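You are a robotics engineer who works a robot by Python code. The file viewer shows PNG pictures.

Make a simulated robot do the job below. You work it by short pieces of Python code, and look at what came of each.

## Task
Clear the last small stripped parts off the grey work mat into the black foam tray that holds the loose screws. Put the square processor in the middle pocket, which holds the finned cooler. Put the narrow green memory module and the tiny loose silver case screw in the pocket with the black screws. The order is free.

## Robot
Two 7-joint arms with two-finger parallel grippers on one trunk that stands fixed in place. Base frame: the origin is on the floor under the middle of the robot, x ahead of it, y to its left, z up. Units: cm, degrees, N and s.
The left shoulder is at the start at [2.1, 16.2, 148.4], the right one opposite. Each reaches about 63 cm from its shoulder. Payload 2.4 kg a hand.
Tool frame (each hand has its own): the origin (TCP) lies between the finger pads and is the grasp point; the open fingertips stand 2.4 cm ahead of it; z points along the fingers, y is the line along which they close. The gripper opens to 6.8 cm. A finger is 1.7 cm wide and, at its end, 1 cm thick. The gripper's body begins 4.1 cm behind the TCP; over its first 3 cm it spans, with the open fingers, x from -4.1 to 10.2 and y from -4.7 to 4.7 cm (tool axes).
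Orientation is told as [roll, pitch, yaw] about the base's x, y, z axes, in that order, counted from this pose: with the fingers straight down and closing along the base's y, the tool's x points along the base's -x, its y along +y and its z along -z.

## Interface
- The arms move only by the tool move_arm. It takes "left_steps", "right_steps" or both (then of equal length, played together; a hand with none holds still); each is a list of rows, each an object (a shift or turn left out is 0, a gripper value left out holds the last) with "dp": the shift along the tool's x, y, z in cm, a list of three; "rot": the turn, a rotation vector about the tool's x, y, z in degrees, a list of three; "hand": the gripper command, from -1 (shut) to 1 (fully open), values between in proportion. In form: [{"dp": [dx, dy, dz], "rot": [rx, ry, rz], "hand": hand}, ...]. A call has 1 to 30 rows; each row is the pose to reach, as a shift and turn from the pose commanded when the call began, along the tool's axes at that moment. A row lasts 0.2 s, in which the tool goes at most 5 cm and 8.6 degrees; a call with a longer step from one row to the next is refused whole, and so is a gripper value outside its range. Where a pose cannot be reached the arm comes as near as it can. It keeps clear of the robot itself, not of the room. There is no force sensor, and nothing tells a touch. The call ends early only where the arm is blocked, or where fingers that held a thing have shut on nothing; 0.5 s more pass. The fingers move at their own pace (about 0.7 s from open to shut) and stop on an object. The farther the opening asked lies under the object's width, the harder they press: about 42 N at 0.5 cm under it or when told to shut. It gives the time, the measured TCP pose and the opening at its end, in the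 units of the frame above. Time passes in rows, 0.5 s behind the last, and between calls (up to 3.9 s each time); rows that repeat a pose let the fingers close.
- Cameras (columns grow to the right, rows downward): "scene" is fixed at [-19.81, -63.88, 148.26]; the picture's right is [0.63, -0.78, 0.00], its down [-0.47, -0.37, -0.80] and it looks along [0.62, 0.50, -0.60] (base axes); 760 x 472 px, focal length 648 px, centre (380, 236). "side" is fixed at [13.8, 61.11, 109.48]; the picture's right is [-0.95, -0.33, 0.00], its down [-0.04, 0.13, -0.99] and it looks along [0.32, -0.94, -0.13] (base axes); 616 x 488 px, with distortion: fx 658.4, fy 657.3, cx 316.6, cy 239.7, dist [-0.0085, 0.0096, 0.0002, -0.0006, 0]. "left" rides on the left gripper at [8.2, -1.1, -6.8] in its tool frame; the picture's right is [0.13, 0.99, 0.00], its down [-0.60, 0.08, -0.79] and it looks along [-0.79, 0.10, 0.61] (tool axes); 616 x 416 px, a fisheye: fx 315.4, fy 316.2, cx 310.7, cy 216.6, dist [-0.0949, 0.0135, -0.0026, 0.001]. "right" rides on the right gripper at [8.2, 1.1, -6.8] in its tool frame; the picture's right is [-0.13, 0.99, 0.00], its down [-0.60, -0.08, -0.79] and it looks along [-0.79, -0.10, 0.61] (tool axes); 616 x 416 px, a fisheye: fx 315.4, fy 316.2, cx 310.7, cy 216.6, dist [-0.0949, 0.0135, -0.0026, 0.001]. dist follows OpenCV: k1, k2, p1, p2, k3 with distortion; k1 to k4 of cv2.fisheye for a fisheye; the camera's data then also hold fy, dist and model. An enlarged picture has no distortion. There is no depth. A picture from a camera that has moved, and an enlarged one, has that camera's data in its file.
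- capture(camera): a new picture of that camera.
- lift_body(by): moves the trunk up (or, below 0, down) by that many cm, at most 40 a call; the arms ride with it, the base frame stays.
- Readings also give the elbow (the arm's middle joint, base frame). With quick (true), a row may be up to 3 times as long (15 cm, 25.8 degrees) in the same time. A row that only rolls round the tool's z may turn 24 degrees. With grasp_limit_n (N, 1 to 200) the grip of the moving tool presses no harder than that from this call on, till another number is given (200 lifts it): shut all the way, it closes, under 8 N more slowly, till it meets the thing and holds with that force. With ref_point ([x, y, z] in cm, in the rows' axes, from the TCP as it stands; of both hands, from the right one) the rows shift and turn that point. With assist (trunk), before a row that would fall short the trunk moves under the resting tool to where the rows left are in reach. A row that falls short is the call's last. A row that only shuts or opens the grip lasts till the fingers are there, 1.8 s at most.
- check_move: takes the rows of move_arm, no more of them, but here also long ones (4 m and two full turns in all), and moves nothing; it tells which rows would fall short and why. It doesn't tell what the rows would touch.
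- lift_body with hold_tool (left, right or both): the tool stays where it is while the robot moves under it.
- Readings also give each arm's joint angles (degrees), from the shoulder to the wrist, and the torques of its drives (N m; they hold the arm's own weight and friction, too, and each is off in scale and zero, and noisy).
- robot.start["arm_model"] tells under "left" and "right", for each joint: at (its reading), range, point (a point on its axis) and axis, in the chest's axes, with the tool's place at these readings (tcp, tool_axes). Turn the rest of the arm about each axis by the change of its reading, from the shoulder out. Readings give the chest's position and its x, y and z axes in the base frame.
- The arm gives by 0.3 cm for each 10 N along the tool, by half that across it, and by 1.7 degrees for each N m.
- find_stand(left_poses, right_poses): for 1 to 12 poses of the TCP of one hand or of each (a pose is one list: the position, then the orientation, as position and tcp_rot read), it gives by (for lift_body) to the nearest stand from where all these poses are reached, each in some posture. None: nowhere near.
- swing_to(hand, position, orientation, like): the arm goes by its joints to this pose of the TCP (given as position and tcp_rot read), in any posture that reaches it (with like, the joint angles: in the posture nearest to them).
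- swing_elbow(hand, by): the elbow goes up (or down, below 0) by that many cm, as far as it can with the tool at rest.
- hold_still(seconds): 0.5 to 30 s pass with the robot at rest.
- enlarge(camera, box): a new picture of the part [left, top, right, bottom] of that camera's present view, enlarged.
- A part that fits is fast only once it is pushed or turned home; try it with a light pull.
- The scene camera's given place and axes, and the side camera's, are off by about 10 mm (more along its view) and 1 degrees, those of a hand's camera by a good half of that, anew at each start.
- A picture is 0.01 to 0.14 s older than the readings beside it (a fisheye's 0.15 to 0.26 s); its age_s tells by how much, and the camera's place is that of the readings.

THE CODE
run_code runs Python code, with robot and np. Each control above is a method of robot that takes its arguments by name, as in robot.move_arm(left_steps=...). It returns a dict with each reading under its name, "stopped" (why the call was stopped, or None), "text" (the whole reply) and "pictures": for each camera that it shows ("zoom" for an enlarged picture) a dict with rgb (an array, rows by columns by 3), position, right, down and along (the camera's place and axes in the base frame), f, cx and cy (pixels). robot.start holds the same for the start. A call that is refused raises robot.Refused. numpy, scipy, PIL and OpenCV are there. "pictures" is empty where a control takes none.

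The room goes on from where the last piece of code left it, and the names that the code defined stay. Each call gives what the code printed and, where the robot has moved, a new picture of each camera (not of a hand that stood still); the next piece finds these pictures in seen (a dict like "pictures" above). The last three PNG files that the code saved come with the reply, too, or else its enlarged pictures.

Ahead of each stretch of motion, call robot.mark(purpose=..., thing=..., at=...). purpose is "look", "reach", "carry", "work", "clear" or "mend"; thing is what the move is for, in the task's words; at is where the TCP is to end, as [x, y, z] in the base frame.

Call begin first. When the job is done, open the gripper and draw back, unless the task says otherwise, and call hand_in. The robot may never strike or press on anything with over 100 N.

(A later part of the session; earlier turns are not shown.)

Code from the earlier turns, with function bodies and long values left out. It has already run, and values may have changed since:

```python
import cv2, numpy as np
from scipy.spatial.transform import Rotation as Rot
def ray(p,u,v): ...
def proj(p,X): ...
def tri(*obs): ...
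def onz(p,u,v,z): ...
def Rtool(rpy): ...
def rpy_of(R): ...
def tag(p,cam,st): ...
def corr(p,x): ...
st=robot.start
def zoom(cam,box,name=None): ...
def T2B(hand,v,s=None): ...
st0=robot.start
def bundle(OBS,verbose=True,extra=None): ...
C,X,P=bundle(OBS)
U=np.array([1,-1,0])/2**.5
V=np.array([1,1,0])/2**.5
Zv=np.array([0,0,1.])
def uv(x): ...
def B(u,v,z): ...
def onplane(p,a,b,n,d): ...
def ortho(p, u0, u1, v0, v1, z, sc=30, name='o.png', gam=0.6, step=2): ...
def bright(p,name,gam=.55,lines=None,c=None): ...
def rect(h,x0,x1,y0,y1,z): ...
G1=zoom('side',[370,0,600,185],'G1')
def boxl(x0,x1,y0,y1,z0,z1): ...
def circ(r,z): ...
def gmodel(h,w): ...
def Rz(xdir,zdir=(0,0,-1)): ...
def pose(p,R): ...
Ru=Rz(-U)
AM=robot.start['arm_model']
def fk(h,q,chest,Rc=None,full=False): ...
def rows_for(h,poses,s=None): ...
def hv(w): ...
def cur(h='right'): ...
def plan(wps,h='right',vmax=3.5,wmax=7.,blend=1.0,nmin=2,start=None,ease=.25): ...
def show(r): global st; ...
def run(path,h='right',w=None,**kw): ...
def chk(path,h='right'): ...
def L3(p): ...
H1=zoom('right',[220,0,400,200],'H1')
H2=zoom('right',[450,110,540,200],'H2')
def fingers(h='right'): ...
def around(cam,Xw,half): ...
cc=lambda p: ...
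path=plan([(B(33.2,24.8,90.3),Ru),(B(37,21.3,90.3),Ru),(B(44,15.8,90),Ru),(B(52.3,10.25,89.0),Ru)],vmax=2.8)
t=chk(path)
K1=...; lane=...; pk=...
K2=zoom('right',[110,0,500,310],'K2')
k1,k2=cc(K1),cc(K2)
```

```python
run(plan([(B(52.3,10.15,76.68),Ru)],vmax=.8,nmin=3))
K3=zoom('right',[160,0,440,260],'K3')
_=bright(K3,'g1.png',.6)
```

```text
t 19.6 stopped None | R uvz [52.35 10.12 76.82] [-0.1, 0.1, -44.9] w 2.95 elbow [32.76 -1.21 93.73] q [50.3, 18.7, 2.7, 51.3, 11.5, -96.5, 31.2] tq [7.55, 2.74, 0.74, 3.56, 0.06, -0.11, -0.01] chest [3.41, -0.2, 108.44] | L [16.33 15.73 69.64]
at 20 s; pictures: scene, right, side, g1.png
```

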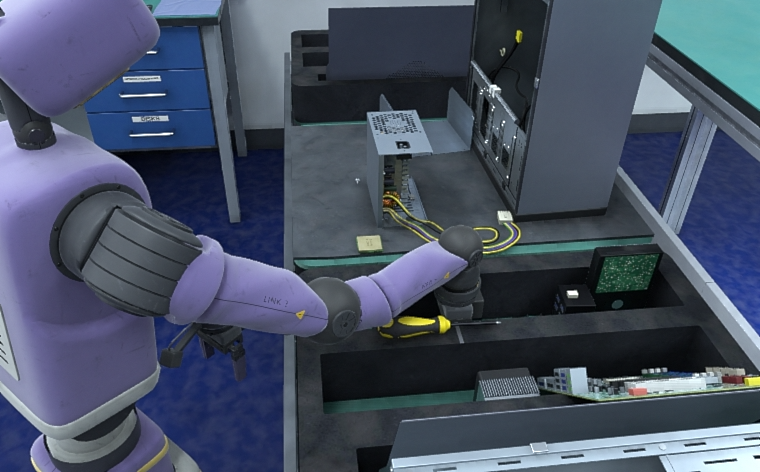

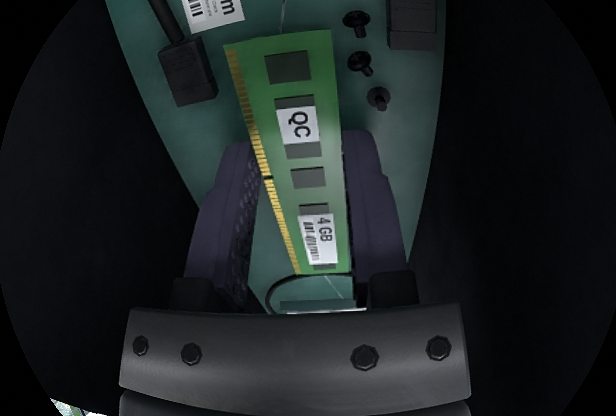

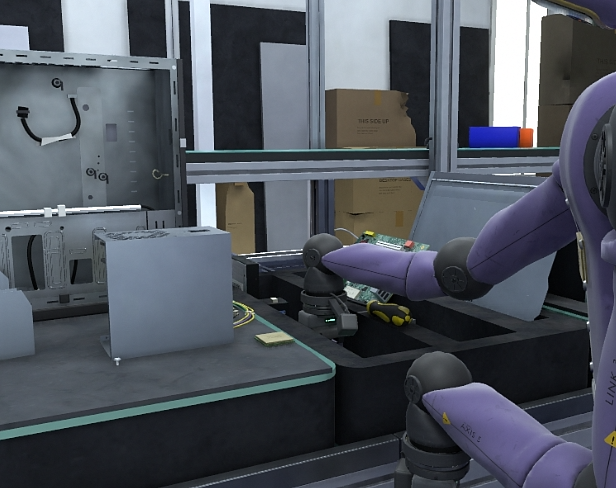

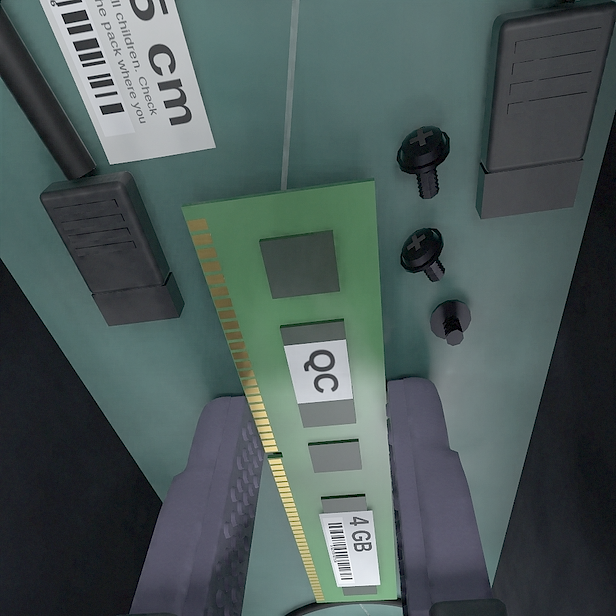

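```python
robot.mark(purpose='clear',thing='green memory module',at=L3(B(52.3,10.15,88)))
show(robot.move_arm(right_steps=[{'dp':[0,0,.1]}]+[{'dp':[0,0,.1],'hand':hv(3.9)}]*2))
show(robot.lift_body(by=11.3))
K4=zoom('right',[180,0,440,220],'K4');bright(K4,'g1.png',.6)
robot.mark(purpose='reach',thing='square processor',at=L3(B(40.93,23.08,87.5)))
path=plan([(B(50,12,90.3),Ru),(B(42,20.5,90.5),Ru),(B(40.93,23.0,89.3),Ru)],vmax=3.2)
if chk(path).startswith('every'):
    run(path,w=5.3)
    tip=T2B('right',[0,0,3.2])
    cp=[B(38.93,21.09,85.25),B(38.93,25.08,85.25),B(42.93,25.08,85.25),B(42.93,21.09,85.25),B(38.93,21.09,85.25)]
    a=around('side',tip,50);bright(a,'g2.png',.8);c=around('right',tip,110);bright(c,'g3.png',.8,lines=[cp])
```

```text
t 20.6 stopped None | R uvz [52.4  10.15 76.68] [-0.1, 0.1, -44.9] w 3.95 elbow [32.53 -1.07 93.46] q [50.2, 18.6, 2.7, 51.0, 11.5, -96.3, 31.2] tq [7.67, 2.68, 0.58, 3.18, 0.06, 0.02, -0.05] chest [3.4, -0.2, 108.44] | L [16.33 15.72 69.64]
t 22.6 stopped None | R uvz [52.43 10.25 87.77] [-0.1, 0.1, -44.9] w 3.95 elbow [ 32.53  -0.35 107.37] q [53.9, 17.0, 4.2, 38.6, 7.4, -90.7, 29.1] tq [8.04, 2.4, 0.41, 3.38, 0.07, -0.1, 0.0] chest [2.07, -0.3, 119.68] | L [16.4  15.66 80.82]
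8 every row is in reach
t 25.3 stopped None | R uvz [41.02 22.86 89.42] [0.3, 0.1, -44.9] w 5.33 elbow [ 26.62   5.82 105.07] q [50.2, -3.5, -3.0, 52.8, 0.0, -99.4, 49.6] tq [8.97, -0.36, 0.07, 3.3, 0.05, -0.01, -0.06] chest [2.01, -0.06, 119.61] | L [16.33 15.7  80.85]
at 25 s; pictures: scene, right, left, side, g1.png, g2.png, g3.png
```

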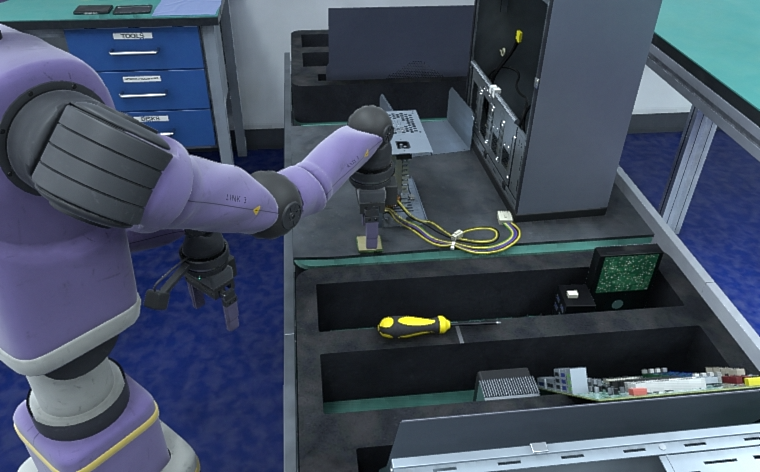

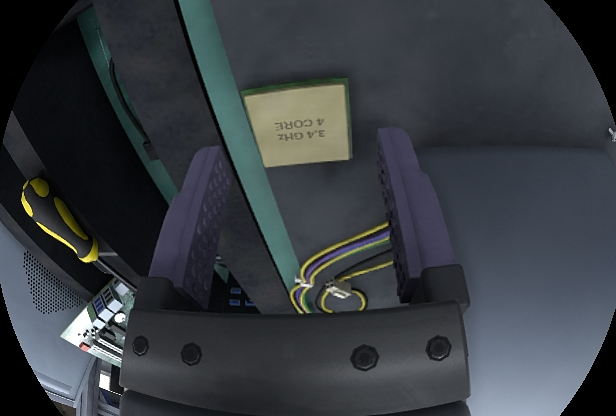

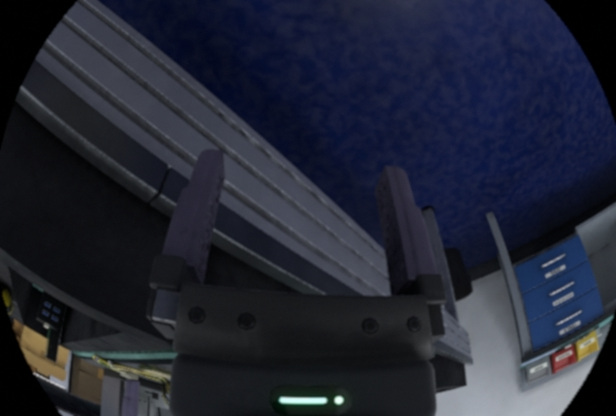

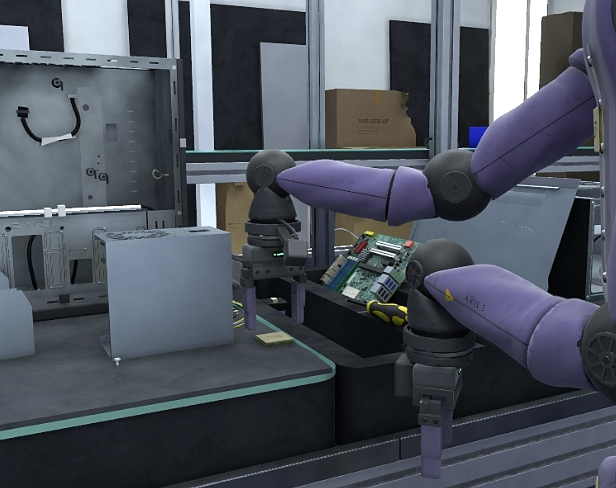

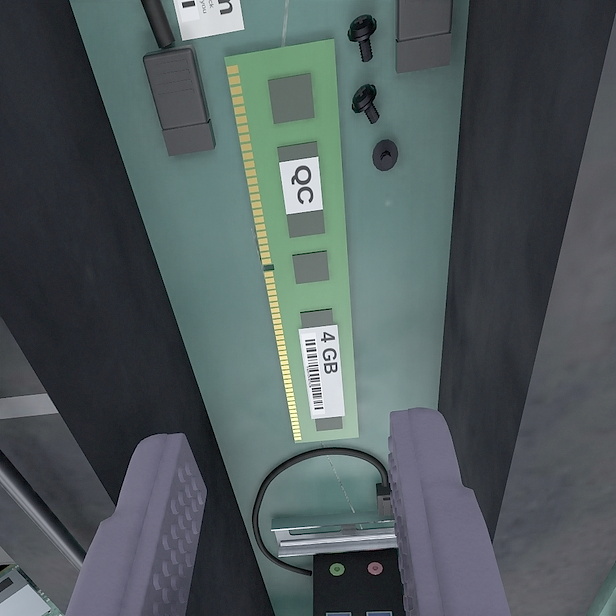

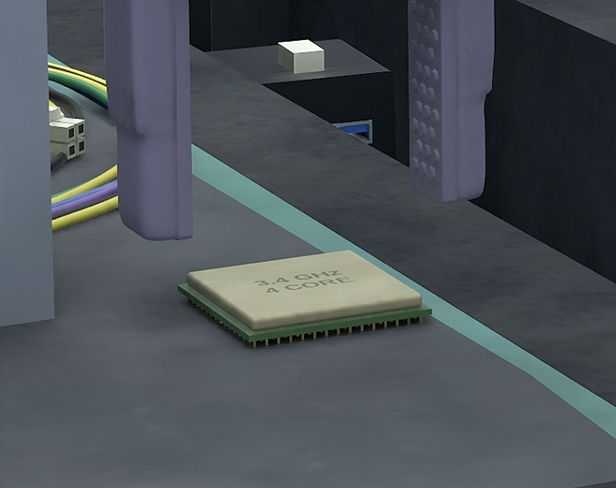

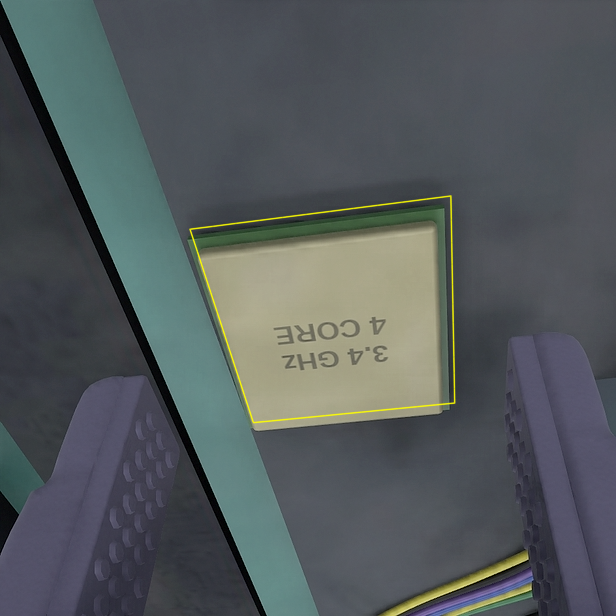

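```python
path=plan([(B(40.97,23.02,87.47),Ru)],vmax=.9,nmin=3)
rows=rows_for('right',path)
rows+=[dict(rows[-1])]+[dict(rows[-1],hand=-1)]*2
show(robot.move_arm(right_steps=rows,grasp_limit_n=14))
if 3.55<st['right_gripper_width']<4.2:
    robot.mark(purpose='carry',thing='square processor',at=L3(B(45.3,-4.1,76.8)))
    run(plan([(B(40.95,22.8,90.6),Ru)],vmax=1.4,nmin=3))
tip=T2B('right',[0,0,2.2])
a=around('side',tip,50);bright(a,'g1.png',.8);_=bright(around('right',tip,110),'g3.png',.8)
```

```text
t 28.0 stopped None | R uvz [41.01 23.2  87.42] [-0.2, -0.3, -45.4] w 3.94 elbow [ 26.33   5.93 105.42] q [50.7, -4.0, -3.3, 46.8, -0.7, -94.0, 50.6] tq [9.17, -0.53, 0.28, 3.23, 0.11, -0.06, -0.05] chest [2.01, -0.06, 119.61] | L [16.34 15.69 80.85]
t 29.3 stopped None | R uvz [40.88 22.74 90.71] [-0.1, 0.2, -45.0] w 3.94 elbow [ 26.37   5.86 104.64] q [49.8, -3.6, -3.0, 56.9, -0.3, -103.4, 49.6] tq [8.99, -0.33, 0.13, 3.47, 0.08, 0.02, -0.08] chest [2.01, -0.06, 119.61] | L [16.34 15.69 80.85]
at 29 s; pictures: scene, right, side, g1.png, g3.png
```

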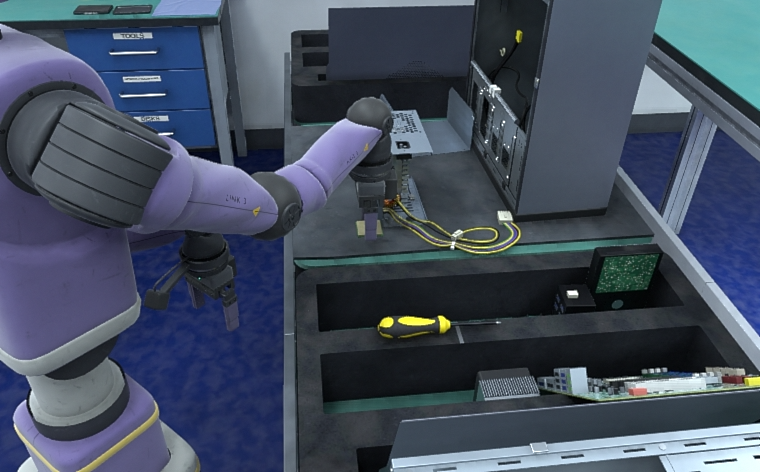

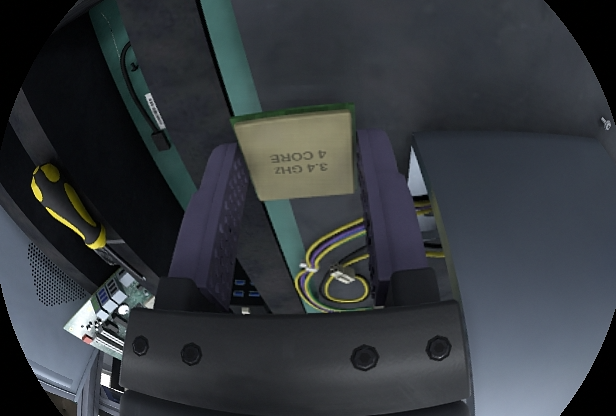

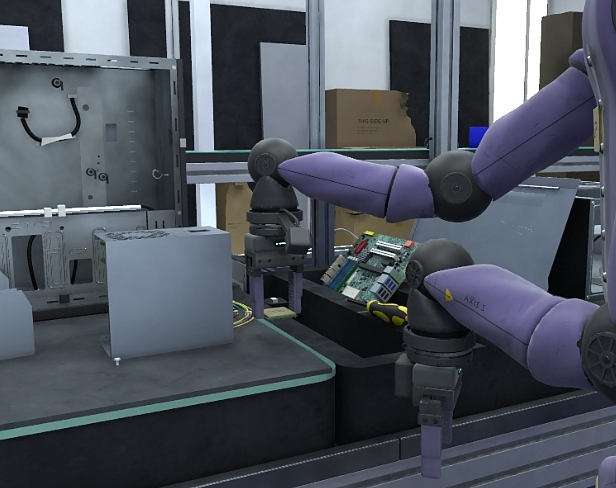

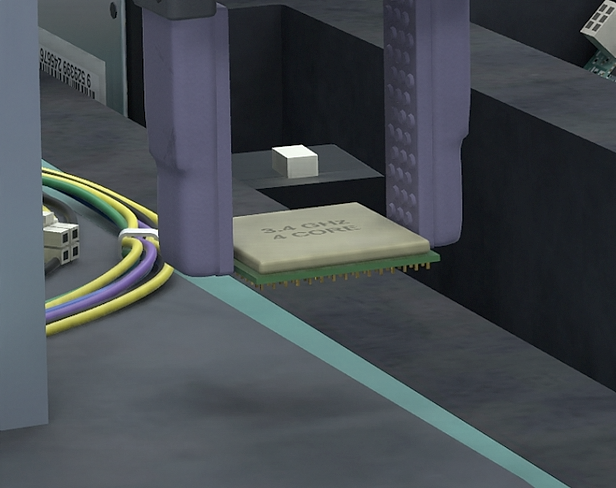

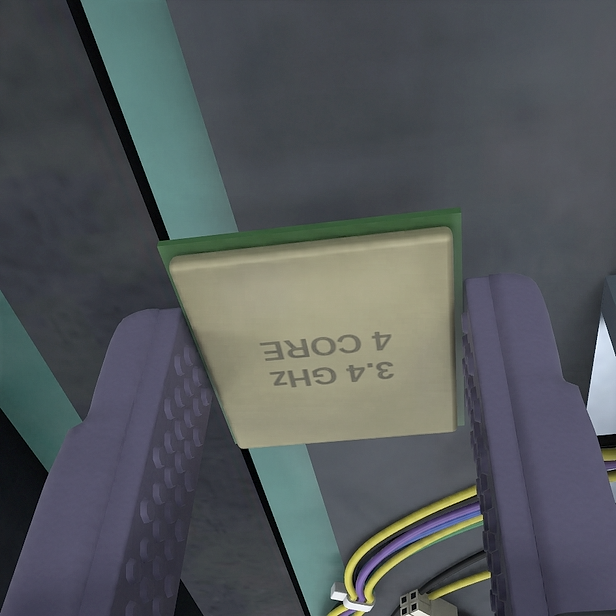

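```python
path=plan([(B(47.5,10,91.9),Ru),(B(49.5,3.3,92),Ru),(B(48.3,-3,91.2),Ru),(B(46.2,-4.1,87.0),Ru)],vmax=3.0)
if chk(path).startswith('every'):
    run(path)
    K5=zoom('right',[130,0,480,310],'K5')
    pk2=lambda z:[B(70,.85,z),B(32,.85,z),B(32,-9,z),B(70,-9,z)]
    sq=[B(43.8,-6.1,74.2),B(47.8,-6.1,74.2),B(47.8,-2.1,74.2),B(43.8,-2.1,74.2),B(43.8,-6.1,74.2)]
    bright(K5,'g1.png',.6,lines=[sq,(pk2(84.17),(255,0,0)),(pk2(74.15),(0,255,255))])
```

```text
15 every row is in reach
t 32.8 stopped None | R uvz [46.27 -4.13 86.95] [0.2, -0.1, -44.9] w 3.94 elbow [ 25.39 -11.5   98.69] q [13.9, 22.5, 24.1, 91.2, 16.7, -109.4, 21.8] tq [4.87, 4.86, 0.71, 3.05, -0.02, 0.03, -0.08] chest [1.89, -0.17, 119.6] | L [16.37 15.66 80.85]
at 33 s; pictures: scene, right, side, g1.png
```

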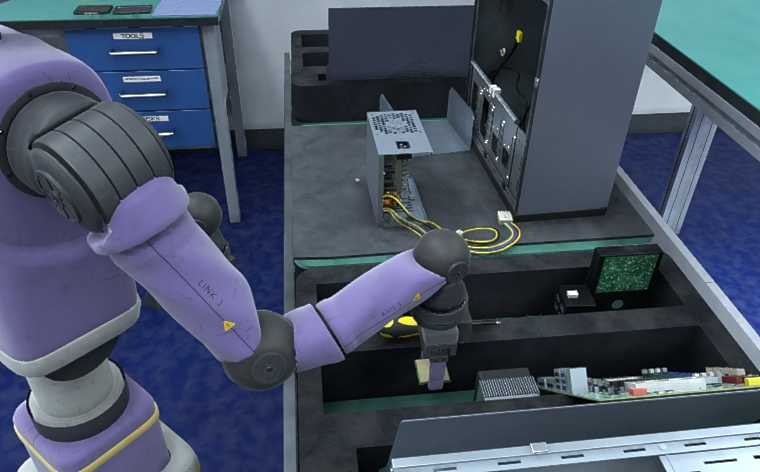

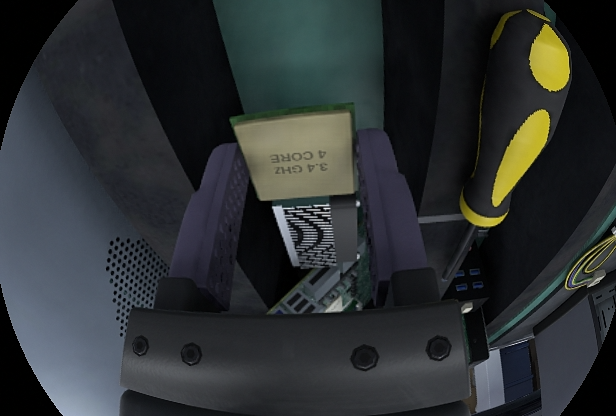

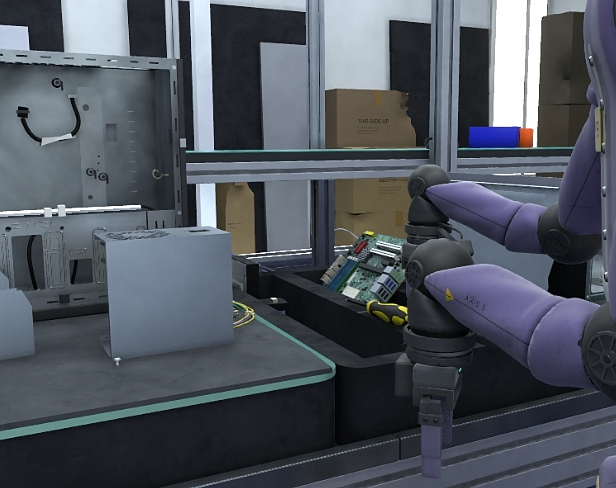

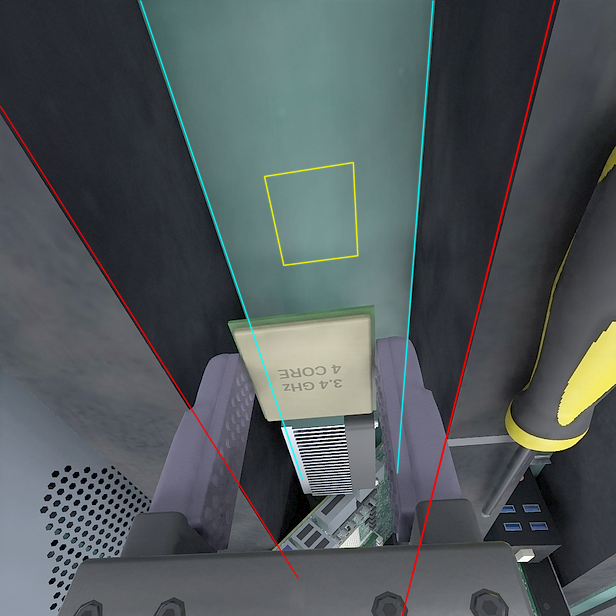

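```python
path=plan([(B(46.0,-4.08,76.66),Ru)],vmax=1.7,ease=.35)
if chk(path).startswith('every'):
    run(path)
    K6=zoom('right',[130,0,480,310],'K6')
    bright(K6,'g1.png',.6,lines=[(pk2(74.15),(0,255,255))])
    bright(around('scene',B(46,-3,75),45),'g2.png',.6)
```

```text
10 every row is in reach
t 35.9 stopped None | R uvz [45.94 -4.25 76.76] [0.2, -0.1, -44.9] w 3.94 elbow [ 25.02 -11.07  98.49] q [14.2, 19.4, 21.1, 66.6, 13.9, -84.1, 18.4] tq [3.85, 3.33, 0.64, 3.17, 0.05, -0.08, -0.01] chest [1.88, -0.16, 119.6] | L [16.49 15.64 80.92]
at 36 s; pictures: scene, right, side, g1.png, g2.png
```

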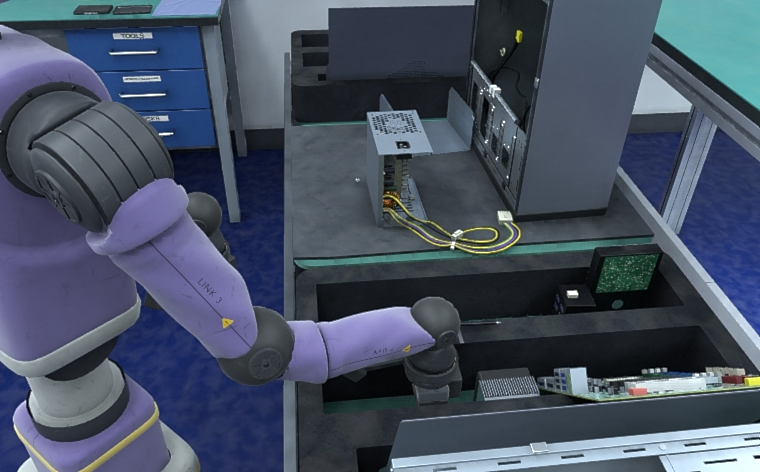

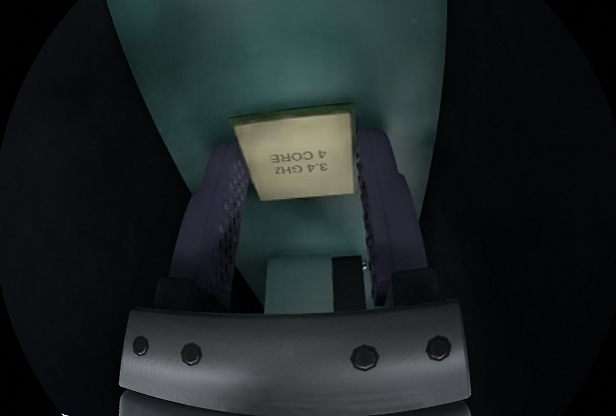

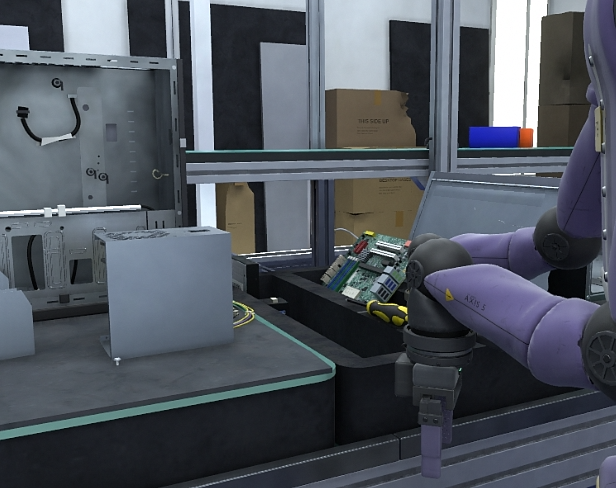

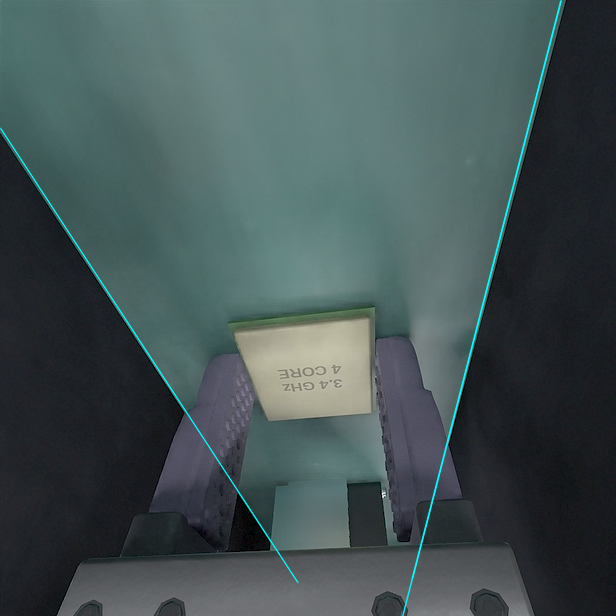

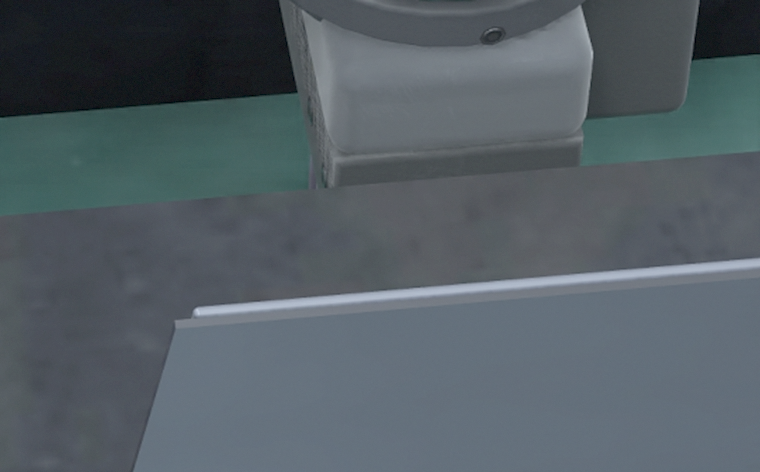

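```python
def gpts(w):
    L=gmodel('right',w)[:-6]
    a=np.array([-.79,-.1,.61]);r=np.array([-.13,.99,0]);d=np.cross(a,r)
    cam=[np.array([8.2,1.1,-6.8])+l@np.stack([r,d,a]) for l in boxl(-1.3,1.3,-1.25,1.25,-2.7,-.3)]
    f=lambda L:np.concatenate([np.linspace(a,b,8) for l in L for a,b in zip(l[:-1],l[1:])])
    return f(L[:24]),f(L[24:]),f(cam)
def dbox(Pw,lo,hi):
    q=np.stack([Pw@U,Pw@V,Pw[:,2]],1);d=np.maximum(np.array(lo)-q,q-np.array(hi))
    return float(np.min(np.linalg.norm(np.maximum(d,0),axis=1)+np.minimum(d.max(1),0)))
PSU=([42.5,27.8,84],[51.5,42.85,99])
scr=B(40.70,42.46,85.5)
def sgrasp(th,psi,low=85.05):
    t=np.radians(th);d=np.array([np.cos(np.radians(psi)),np.sin(np.radians(psi)),0])
    R=Rz(-d,d*np.sin(t)-Zv*np.cos(t))
    corner=scr+d*.2;corner[2]=low
    return corner-R@np.array([.85,0,2.5]),R
F,Bd,Cm=gpts(1.9)
for th in(25,30,35,40):
  for psi in(-45,-30,-20,-10,0):
    p,R=sgrasp(th,psi);w=p-16.6*R[:,2]
    print(th,psi,'psu f/b',round(dbox(F@R.T+p,*PSU),2),round(dbox(Bd@R.T+p,*PSU),2),'cam h',round((Cm@R.T+p)[:,2].min()-84.9,2),'dist',[round(float(np.linalg.norm(w-np.array([x,-16.1,z]))),1) for x,z in((5.0,108.3),(5.7,104.2),(6.6,100),(7.5,96))])
for th,psi in((35,-15),(38,-15),(30,-20)):
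    print(th,psi,robot.check_move(right_steps=rows_for('right',[sgrasp(th,psi)]))['text'],robot.find_stand(right_poses=[pose(*sgrasp(th,psi))])['text'])
```

```text
25 -45 psu f/b 0.1 -0.1 cam h 4.25 dist [54.0, 53.0, 52.3, 51.8]
25 -30 psu f/b -0.35 -0.5 cam h 4.25 dist [52.3, 51.4, 50.6, 50.2]
25 -20 psu f/b -0.56 -0.68 cam h 4.25 dist [51.4, 50.5, 49.7, 49.3]
25 -10 psu f/b -0.71 -0.78 cam h 4.25 dist [50.7, 49.7, 49.0, 48.5]
25 0 psu f/b -0.65 -0.68 cam h 4.25 dist [50.1, 49.2, 48.4, 48.0]
30 -45 psu f/b 0.18 0.61 cam h 3.25 dist [53.5, 52.6, 51.8, 51.3]
30 -30 psu f/b -0.27 0.19 cam h 3.25 dist [51.5, 50.6, 49.7, 49.3]
30 -20 psu f/b -0.49 -0.04 cam h 3.25 dist [50.4, 49.4, 48.6, 48.1]
30 -10 psu f/b -0.65 -0.2 cam h 3.25 dist [49.5, 48.5, 47.6, 47.2]
30 0 psu f/b -0.63 -0.31 cam h 3.25 dist [48.8, 47.8, 47.0, 46.5]
35 -45 psu f/b 0.26 1.33 cam h 2.22 dist [53.2, 52.2, 51.3, 50.8]
35 -30 psu f/b -0.19 0.88 cam h 2.22 dist [50.8, 49.8, 48.9, 48.4]
35 -20 psu f/b -0.42 0.61 cam h 2.22 dist [49.5, 48.4, 47.6, 47.0]
35 -10 psu f/b -0.58 0.38 cam h 2.22 dist [48.4, 47.3, 46.4, 45.9]
35 0 psu f/b -0.66 0.2 cam h 2.22 dist [47.6, 46.5, 45.6, 45.0]
40 -45 psu f/b 0.36 2.05 cam h 1.09 dist [52.9, 51.9, 50.9, 50.3]
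40 -30 psu f/b -0.09 1.58 cam h 1.09 dist [50.2, 49.1, 48.2, 47.6]
40 -20 psu f/b -0.33 1.27 cam h 1.09 dist [48.7, 47.6, 46.6, 46.0]
40 -10 psu f/b -0.5 0.97 cam h 1.09 dist [47.4, 46.3, 45.3, 44.7]
40 0 psu f/b -0.6 0.62 cam h 1.09 dist [46.5, 45.3, 44.3, 43.7]
35 -15 right hand would fall short: row 1 (row 1: the arm is stretched; short by 12.9 cm and 12.0 degrees; no clear posture reaches the last pose from here; with assist the robot looks for a place from which the rows are in reach) by: None
38 -15 right hand would fall short: row 1 (row 1: the arm is stretched; short by 12.0 cm and 12.0 degrees; the last pose is in reach with the trunk moved by -25.0 cm; with assist the robot looks for a place from which the rows are in reach) by: None
30 -20 right hand would fall short: row 1 (row 1: the arm is stretched; short by 14.8 cm and 12.0 degrees; no clear posture reaches the last pose from here; with assist the robot looks for a place from which the rows are in reach) by: None
at 36 s; pictures: scene, side
```

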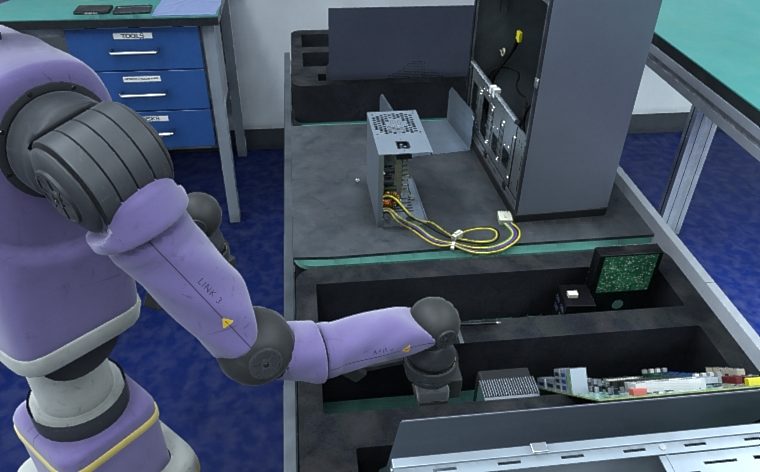

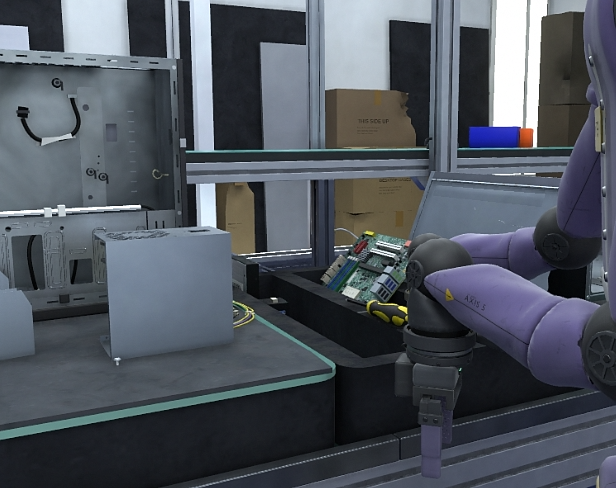

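```python
park=B(54,-2.5,93)
robot.mark(purpose='clear',thing='square processor',at=L3(park))
show(robot.move_arm(right_steps=[{'dp':[0,.05,.12]}]+[{'dp':[0,.05,.12],'hand':hv(4.8)}]*2))
path=plan([(B(46.0,-4.1,87.5),Ru),(park,Ru)],vmax=2.8,ease=.3)
if chk(path).startswith('every'): run(path)
bright(around('scene',B(46,-3,75),70),'g2.png',.6)
h1,h2=cc(H1),cc(H2)
print('psu far',uv(tri((P['Z3'],245,249),(h2,209,379),(P['ZL1'],415,493))[0]),'near',uv(tri((P['Z1'],457,290),(P['Z2'],173,178),(h1,323,556))[0]))
print('screw',uv(tri((P['Z3'],286,227),(h2,244,340),(P['Z1'],369,83))[0]))
s1=around('side',scr,20);s2=around('scene',scr,20);bright(s1,'g1.png',.8);_=bright(s2,'g3.png',.8)
```

```text
t 37.1 stopped None | R uvz [45.92 -4.12 76.59] [0.1, -0.1, -44.9] w 4.81 elbow [ 25.18 -10.7   98.32] q [14.5, 19.4, 21.0, 66.0, 13.9, -83.7, 18.4] tq [4.28, 3.97, 0.77, 3.06, 0.09, -0.11, -0.04] chest [1.88, -0.15, 119.6] | L [16.47 15.65 80.92]
11 every row is in reach
t 39.7 stopped None | R uvz [54.16 -2.4  92.92] [-0.2, 0.3, -44.9] w 4.81 elbow [ 32.98  -8.32 104.82] q [39.4, 31.4, 15.7, 65.4, 14.9, -109.3, 17.9] tq [6.22, 4.5, 1.06, 3.4, 0.08, -0.03, -0.03] chest [1.88, -0.35, 119.58] | L [16.48 15.64 80.92]
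psu far [42.49 42.8  84.88] near [42.82 27.86 84.97]
screw [40.7  42.47 85.75]
at 40 s; pictures: scene, right, side, g2.png, g1.png, g3.png
```

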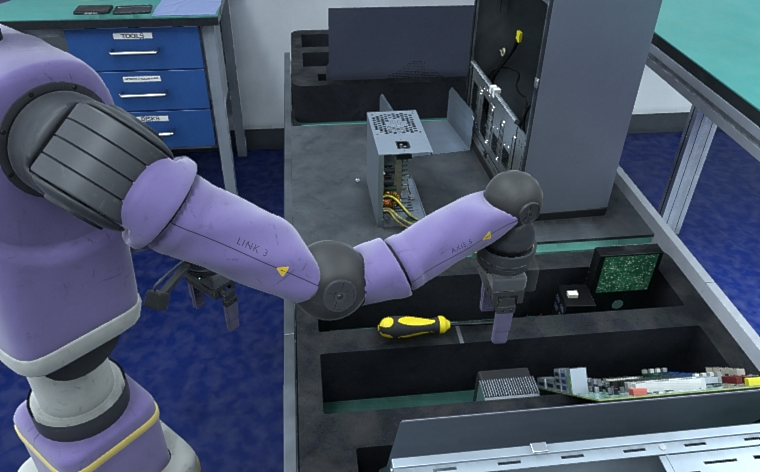

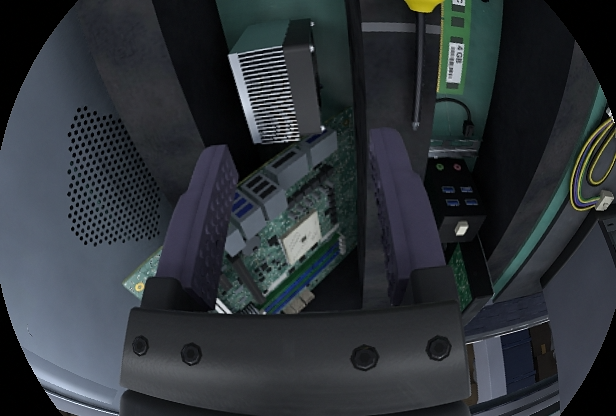

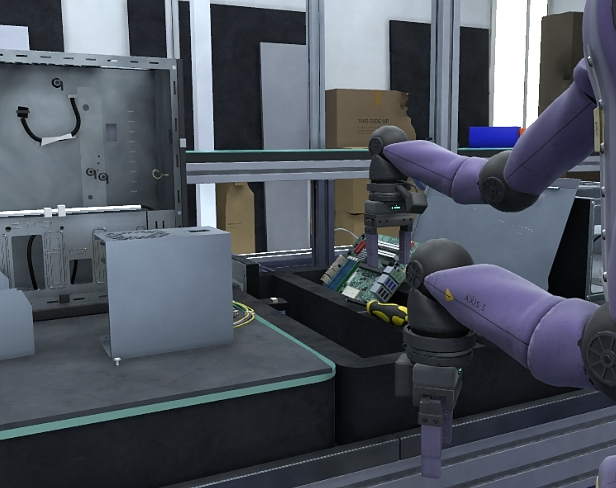

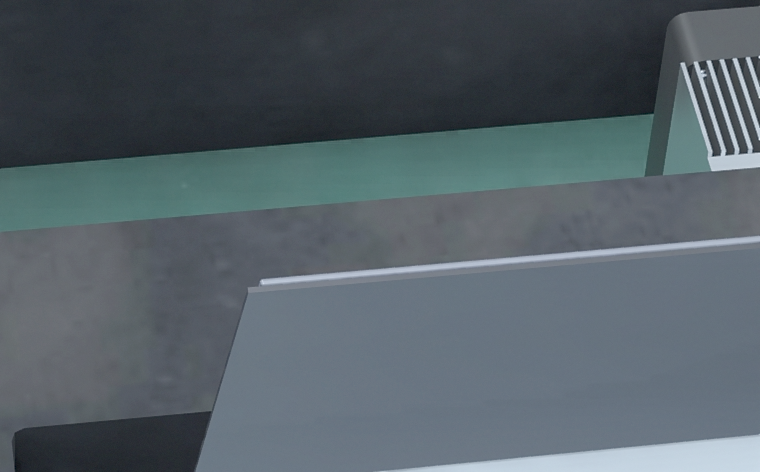

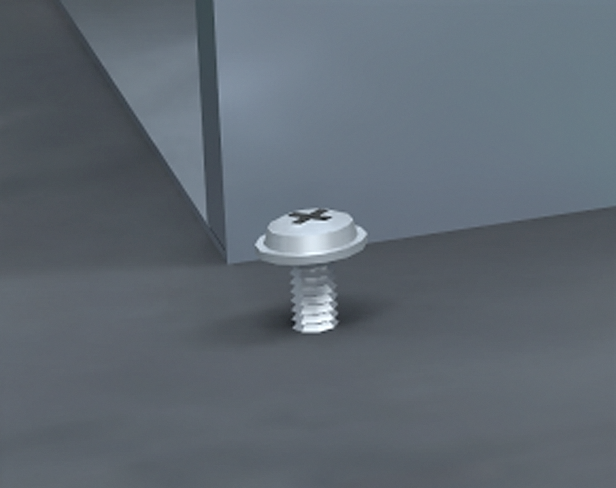

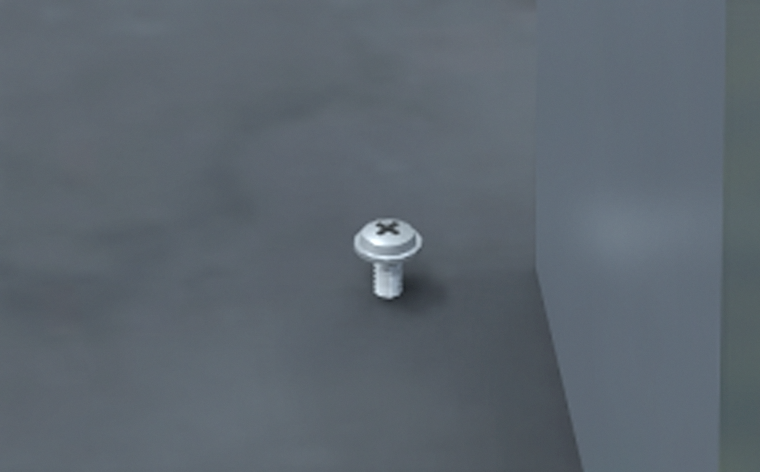

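```python
bright(zoom('right',[60,0,540,130]),'g1.png',.6)
a,b=cc(s1),cc(s2)
fl=tri((a,311,243),(b,388,243))[0];print('flange',uv(fl),'dia',112/a['f']*((fl-a['position'])@a['along']),'tip',uv(tri((a,315,327),(b,388,293))[0]),'psu corner',uv(tri((a,227,264),(b,537,268))[0]))
g=cc(G1);Rl=Rtool(st0['left_tcp_rot']);pl=np.array(st0['left_position'])
for q in((483,176),(541,135),(500,82),(447,125)):
    print(q,[(Rl.T@(onplane(g,*q,Rl[:,1],pl@Rl[:,1]+y)-pl)).round(2).tolist() for y in(0,-2.2)])
def lgrasp(th,psi=-45,low=85.03,back=.15):
    t=np.radians(th);d=np.array([np.cos(np.radians(psi)),np.sin(np.radians(psi)),0])
    R=Rz(-d,d*np.sin(t)-Zv*np.cos(t))
    corner=scr-d*back;corner[2]=low
    return corner-R@np.array([.85,0,2.5]),R
F,Bd,Cm=gpts(1.9)
for th in(36,38,40):
  for psi in(-45,-50):
    p,R=lgrasp(th,psi)
    print(th,psi,uv(p),round(dbox(F@R.T+p,*PSU),2),round(dbox(Bd@R.T+p,*PSU),2),robot.check_move(left_steps=rows_for('left',[(p,R)]))['text'][60:],robot.find_stand(left_poses=[pose(p,R)])['text'])
pg,Rg=lgrasp(39,-46)
path=plan([(B(23,29,90),lgrasp(22,-25)[1]),(B(34.5,40,93),Rg)],h='left')
chk(path,'left')
print(robot.check_move(left_steps=rows_for('left',[(B(35,9.6,76.8),Ru)]))['text'],robot.find_stand(left_poses=[pose(B(35,9.6,76.8),Ru)])['text'])
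```

```text
flange [40.68 42.48 85.57] dia 0.8284490349351172 tip [40.69 42.47 84.91] psu corner [42.45 42.82 84.93]
(483, 176) [[9.26, 0.0, -6.67], [9.28, -2.2, -6.92]]
(541, 135) [[11.01, 0.0, -7.9], [11.09, -2.2, -8.2]]
(500, 82) [[9.68, 0.0, -9.67], [9.71, -2.2, -10.03]]
(447, 125) [[8.06, 0.0, -8.39], [8.04, -2.2, -8.7]]
36 -45 [39.77 42.46 87.55] 0.63 1.82 ed; short by 7.3 cm and 11.0 degrees; the last pose is in reach with the trunk moved by -15.0 cm; with assist the robot looks for a place from which the rows are in reach) by: None
36 -50 [39.77 42.54 87.55] 0.72 1.8 ed; short by 7.8 cm and 13.0 degrees; the last pose is in reach with the trunk moved by -20.0 cm; with assist the robot looks for a place from which the rows are in reach) by: None
38 -45 [39.68 42.46 87.52] 0.67 2.11 ed; short by 7.0 cm and 11.0 degrees; the last pose is in reach with the trunk moved by -15.0 cm; with assist the robot looks for a place from which the rows are in reach) by: None
38 -50 [39.68 42.55 87.52] 0.75 2.08 ed; short by 7.4 cm and 13.0 degrees; the last pose is in reach with the trunk moved by -20.0 cm; with assist the robot looks for a place from which the rows are in reach) by: None
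40 -45 [39.59 42.46 87.49] 0.71 2.4 ed; short by 6.5 cm and 10.0 degrees; the last pose is in reach with the trunk moved by -15.0 cm; with assist the robot looks for a place from which the rows are in reach) by: -30.0
40 -50 [39.6  42.56 87.49] 0.78 2.37 ed; short by 7.2 cm and 13.0 degrees; the last pose is in reach with the trunk moved by -15.0 cm; with assist the robot looks for a place from which the rows are in reach) by: None
13 every row is in reach
left hand would fall short: row 1 (row 1: the arm is stretched; short by 6.6 cm and 16.0 degrees; the last pose is in reach with the trunk moved by -25.0 cm; with assist the robot looks for a place from which the rows are in reach) by: None
at 40 s; pictures: scene, side, g1.png
```

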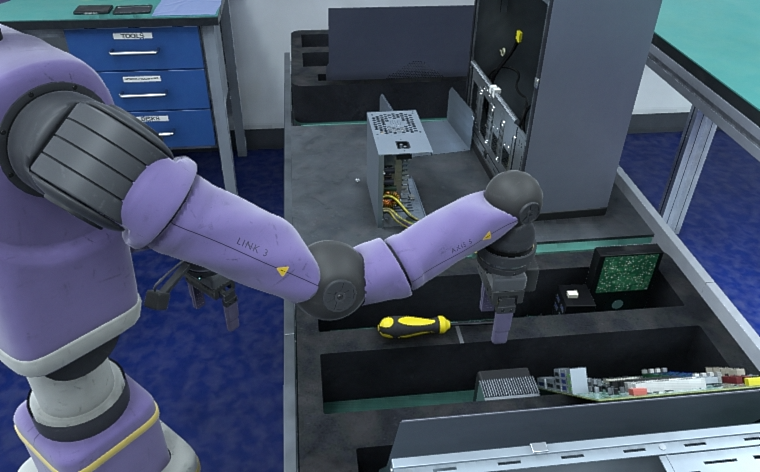

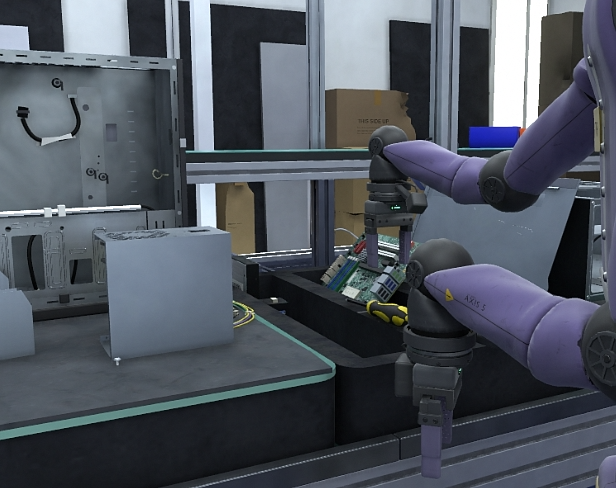

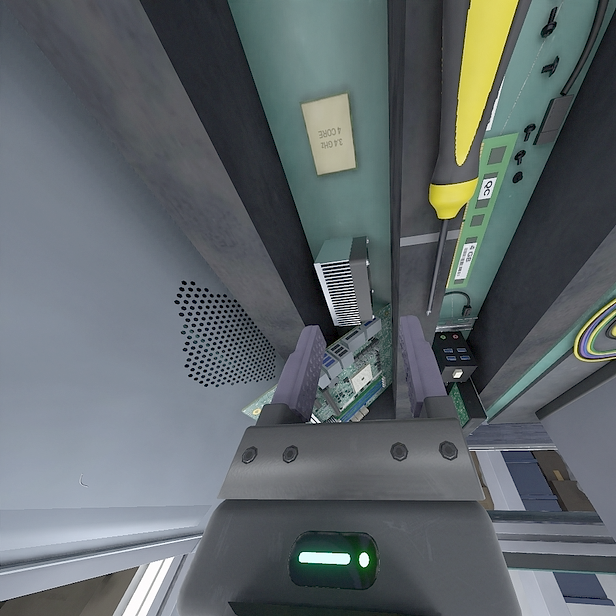

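```python
zs=[148.43,126.52,119.01,108.45];fx_=np.polyfit(zs,[.55,1.45,2.01,3.39],3);fp_=np.polyfit(zs,[.0056,.0399,.0655,.12],3)
def chest(z):
    a=np.arcsin(np.polyval(fp_,z));return np.array([np.polyval(fx_,z),-.1,z]),Rot.from_euler('y',a).as_matrix()
from scipy.optimize import minimize
def bestik(h,p,R,z,q0):
    c,Rc=chest(z);rg=np.array(AM[h]['range'])
    def eq(x):
        t,Rt=fk(h,x[:7],c,Rc);return np.r_[t-p,Rot.from_matrix(Rt@R.T).as_rotvec()*20]
    s=minimize(lambda x:-x[7],np.r_[q0,0],constraints=[{'type':'eq','fun':eq},{'type':'ineq','fun':lambda x:np.r_[x[:7]-rg[:,0]-x[7],rg[:,1]-x[:7]-x[7]]}],method='SLSQP',options={'maxiter':200})
    return s.x.round(1),round(float(np.abs(eq(s.x)).max()),2)
def lplace(u,v,phi,th=0,low=74.3):
    z=np.array(U*np.tan(np.radians(th))-V*np.tan(np.radians(phi))-Zv);R=Rz(-U,z)
    p=B(u,v,low)-2.5*R[:,2];F,_,_=gpts(1.5);p[2]+=low+.1-(F@R.T+p)[:,2].min();return p,R
print([chest(z)[0].round(1) for z in(104,100,96)])
for a in((35,9.6,0),(34.7,11,0),(34.7,9.3,10),(34.7,8.3,15),(34.7,7.5,20)):
    p,R=lplace(*a)
    print(a,uv(p),robot.check_move(left_steps=rows_for('left',[(p,R)]))['text'][95:160])
    for z in(104,100,96): print('   ',z,bestik('left',p,R,z,[70,-20,-70,60,60,-90,30]))
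```

```text
[array([ 4.30e+00, -1.00e-01,  1.04e+02]), array([  5.2,  -0.1, 100. ]), array([ 6.3, -0.1, 96. ])]
(35, 9.6, 0) [35.   9.6 76.8] s; the last pose is in reach with the trunk moved by -25.0 cm; wi
    104 (array([ 76.4, -28.2, -90. ,  47.9,  68.5, -84.9,  32. ,  -5.2]), 0.0)
    100 (array([ 85.9, -25.8, -90. ,  57.5,  75.7, -88.4,  38.5,  -2.8]), 0.0)
    96 (array([ 96.9, -24.7, -90. ,  64. ,  84.4, -90. ,  43.7,  -1.7]), 0.0)
(34.7, 11, 0) [34.7 11.  76.8] and 15.0 degrees; the last pose is in reach with the trunk moved 
    104 (array([ 77. , -24.7, -90. ,  51.5,  69.1, -85.1,  32.1,  -1.7]), 0.0)
    100 (array([ 86.4, -22.5, -90. ,  60.6,  76.1, -88.4,  38.4,   0.5]), 0.0)
    96 (array([ 97.1, -21.5, -90. ,  66.9,  84.6, -89.9,  43.4,   1.5]), 0.0)
(34.7, 9.3, 10) [34.7   9.73 77.07] s; the last pose is in reach with the trunk moved by -20.0 cm; wi
    104 (array([ 77.9, -22.1, -90. ,  52.6,  78.7, -79.7,  29.5,   0.9]), 0.0)
    100 (array([ 87. , -19.9, -90. ,  61.7,  84.8, -82.2,  36.1,   3.1]), 0.0)
    96 (array([ 97.4, -18.7, -90. ,  68.1,  92.4, -83.2,  41.3,   4.3]), 0.0)
(34.7, 8.3, 15) [34.7   8.95 77.17] s; the last pose is in reach with the trunk moved by -20.0 cm; wi
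    104 (array([ 77.8, -21.3, -90. ,  52.5,  83.3, -77.2,  27.7,   1.7]), 0.0)
    100 (array([ 86.8, -18.9, -90. ,  61.8,  88.9, -79.2,  34.6,   4.1]), 0.0)
    96 (array([ 97. , -17.7, -90. ,  68.4,  95.9, -79.9,  40. ,   5.3]), 0.0)
(34.7, 7.5, 20) [34.7   8.36 77.25] s; the last pose is in reach with the trunk moved by -20.0 cm; wi
    104 (array([ 77.5, -20.3, -90. ,  52.2,  88. , -74.8,  25.2,   2.7]), 0.0)
    100 (array([ 86.3, -17.8, -90. ,  61.8,  93. , -76.4,  32.5,   5.2]), 0.0)
    96 (array([ 96.4, -16.5, -90. ,  68.6,  99.5, -76.9,  38.2,   6.5]), 0.0)
at 40 s; pictures: scene, side
```

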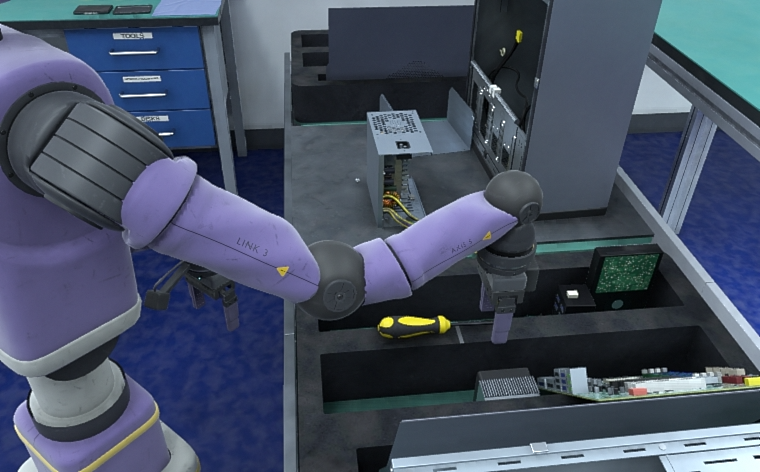

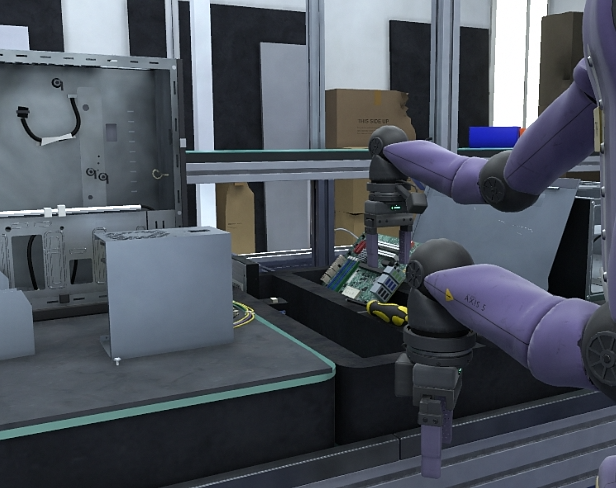

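```python
def show(r):
    global st
    st=r
    print('t',r['time'],'stopped',r['stopped'],'| L uvz',uv(r['left_position']),r['left_tcp_rot'],'w',r['left_gripper_width'],'elbow',uv(r['left_elbow']),'q',r['left_joint angles'],'tq',r['left_joint torques'],'chest',r['chest position'],'| R',uv(r['right_position']),uv(r['right_elbow']))
scr=B(40.69,42.47,85.57)
pg,Rg=lgrasp(38,-47)
robot.mark(purpose='reach',thing='silver case screw',at=L3(pg))
path=plan([(B(23,29,90),lgrasp(22,-25)[1]),(B(34.5,40,93),Rg)],h='left')
if chk(path,'left').startswith('every'):
    run(path,'left',w=2.0)
    show(robot.lift_body(by=-20.5,hold_tool='both'))
    print(st['chest axes'])
```

```text
13 every row is in reach
t 43.5 stopped None | L uvz [34.2  39.89 92.87] [0.1, -38.1, -47.3] w 1.97 elbow [  4.16  29.01 106.39] q [54.1, 5.8, -28.2, 50.8, 45.0, -62.9, -33.4] tq [10.25, -1.14, 1.2, 2.89, 0.27, 0.37, -0.12] chest [2.09, -0.32, 119.75] | R [54.15 -2.39 92.92] [ 32.87  -8.77 104.65]
t 47.0 stopped None | L uvz [34.19 39.82 93.13] [0.2, -38.2, -47.2] w 1.97 elbow [ 7.71 34.18 92.03] q [78.2, 9.0, -23.9, 76.8, 48.1, -98.2, -11.9] tq [9.08, -0.52, 1.62, 2.13, 0.07, 0.44, -0.15] chest [5.0, -0.21, 99.27] | R [54.11 -2.29 93.08] [ 38.52 -15.91 100.69]
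[[0.9825, 0.0003, -0.1865], [0.0, 1.0, 0.0019], [0.1865, -0.0019, 0.9825]]
at 47 s; pictures: scene, left, side
```

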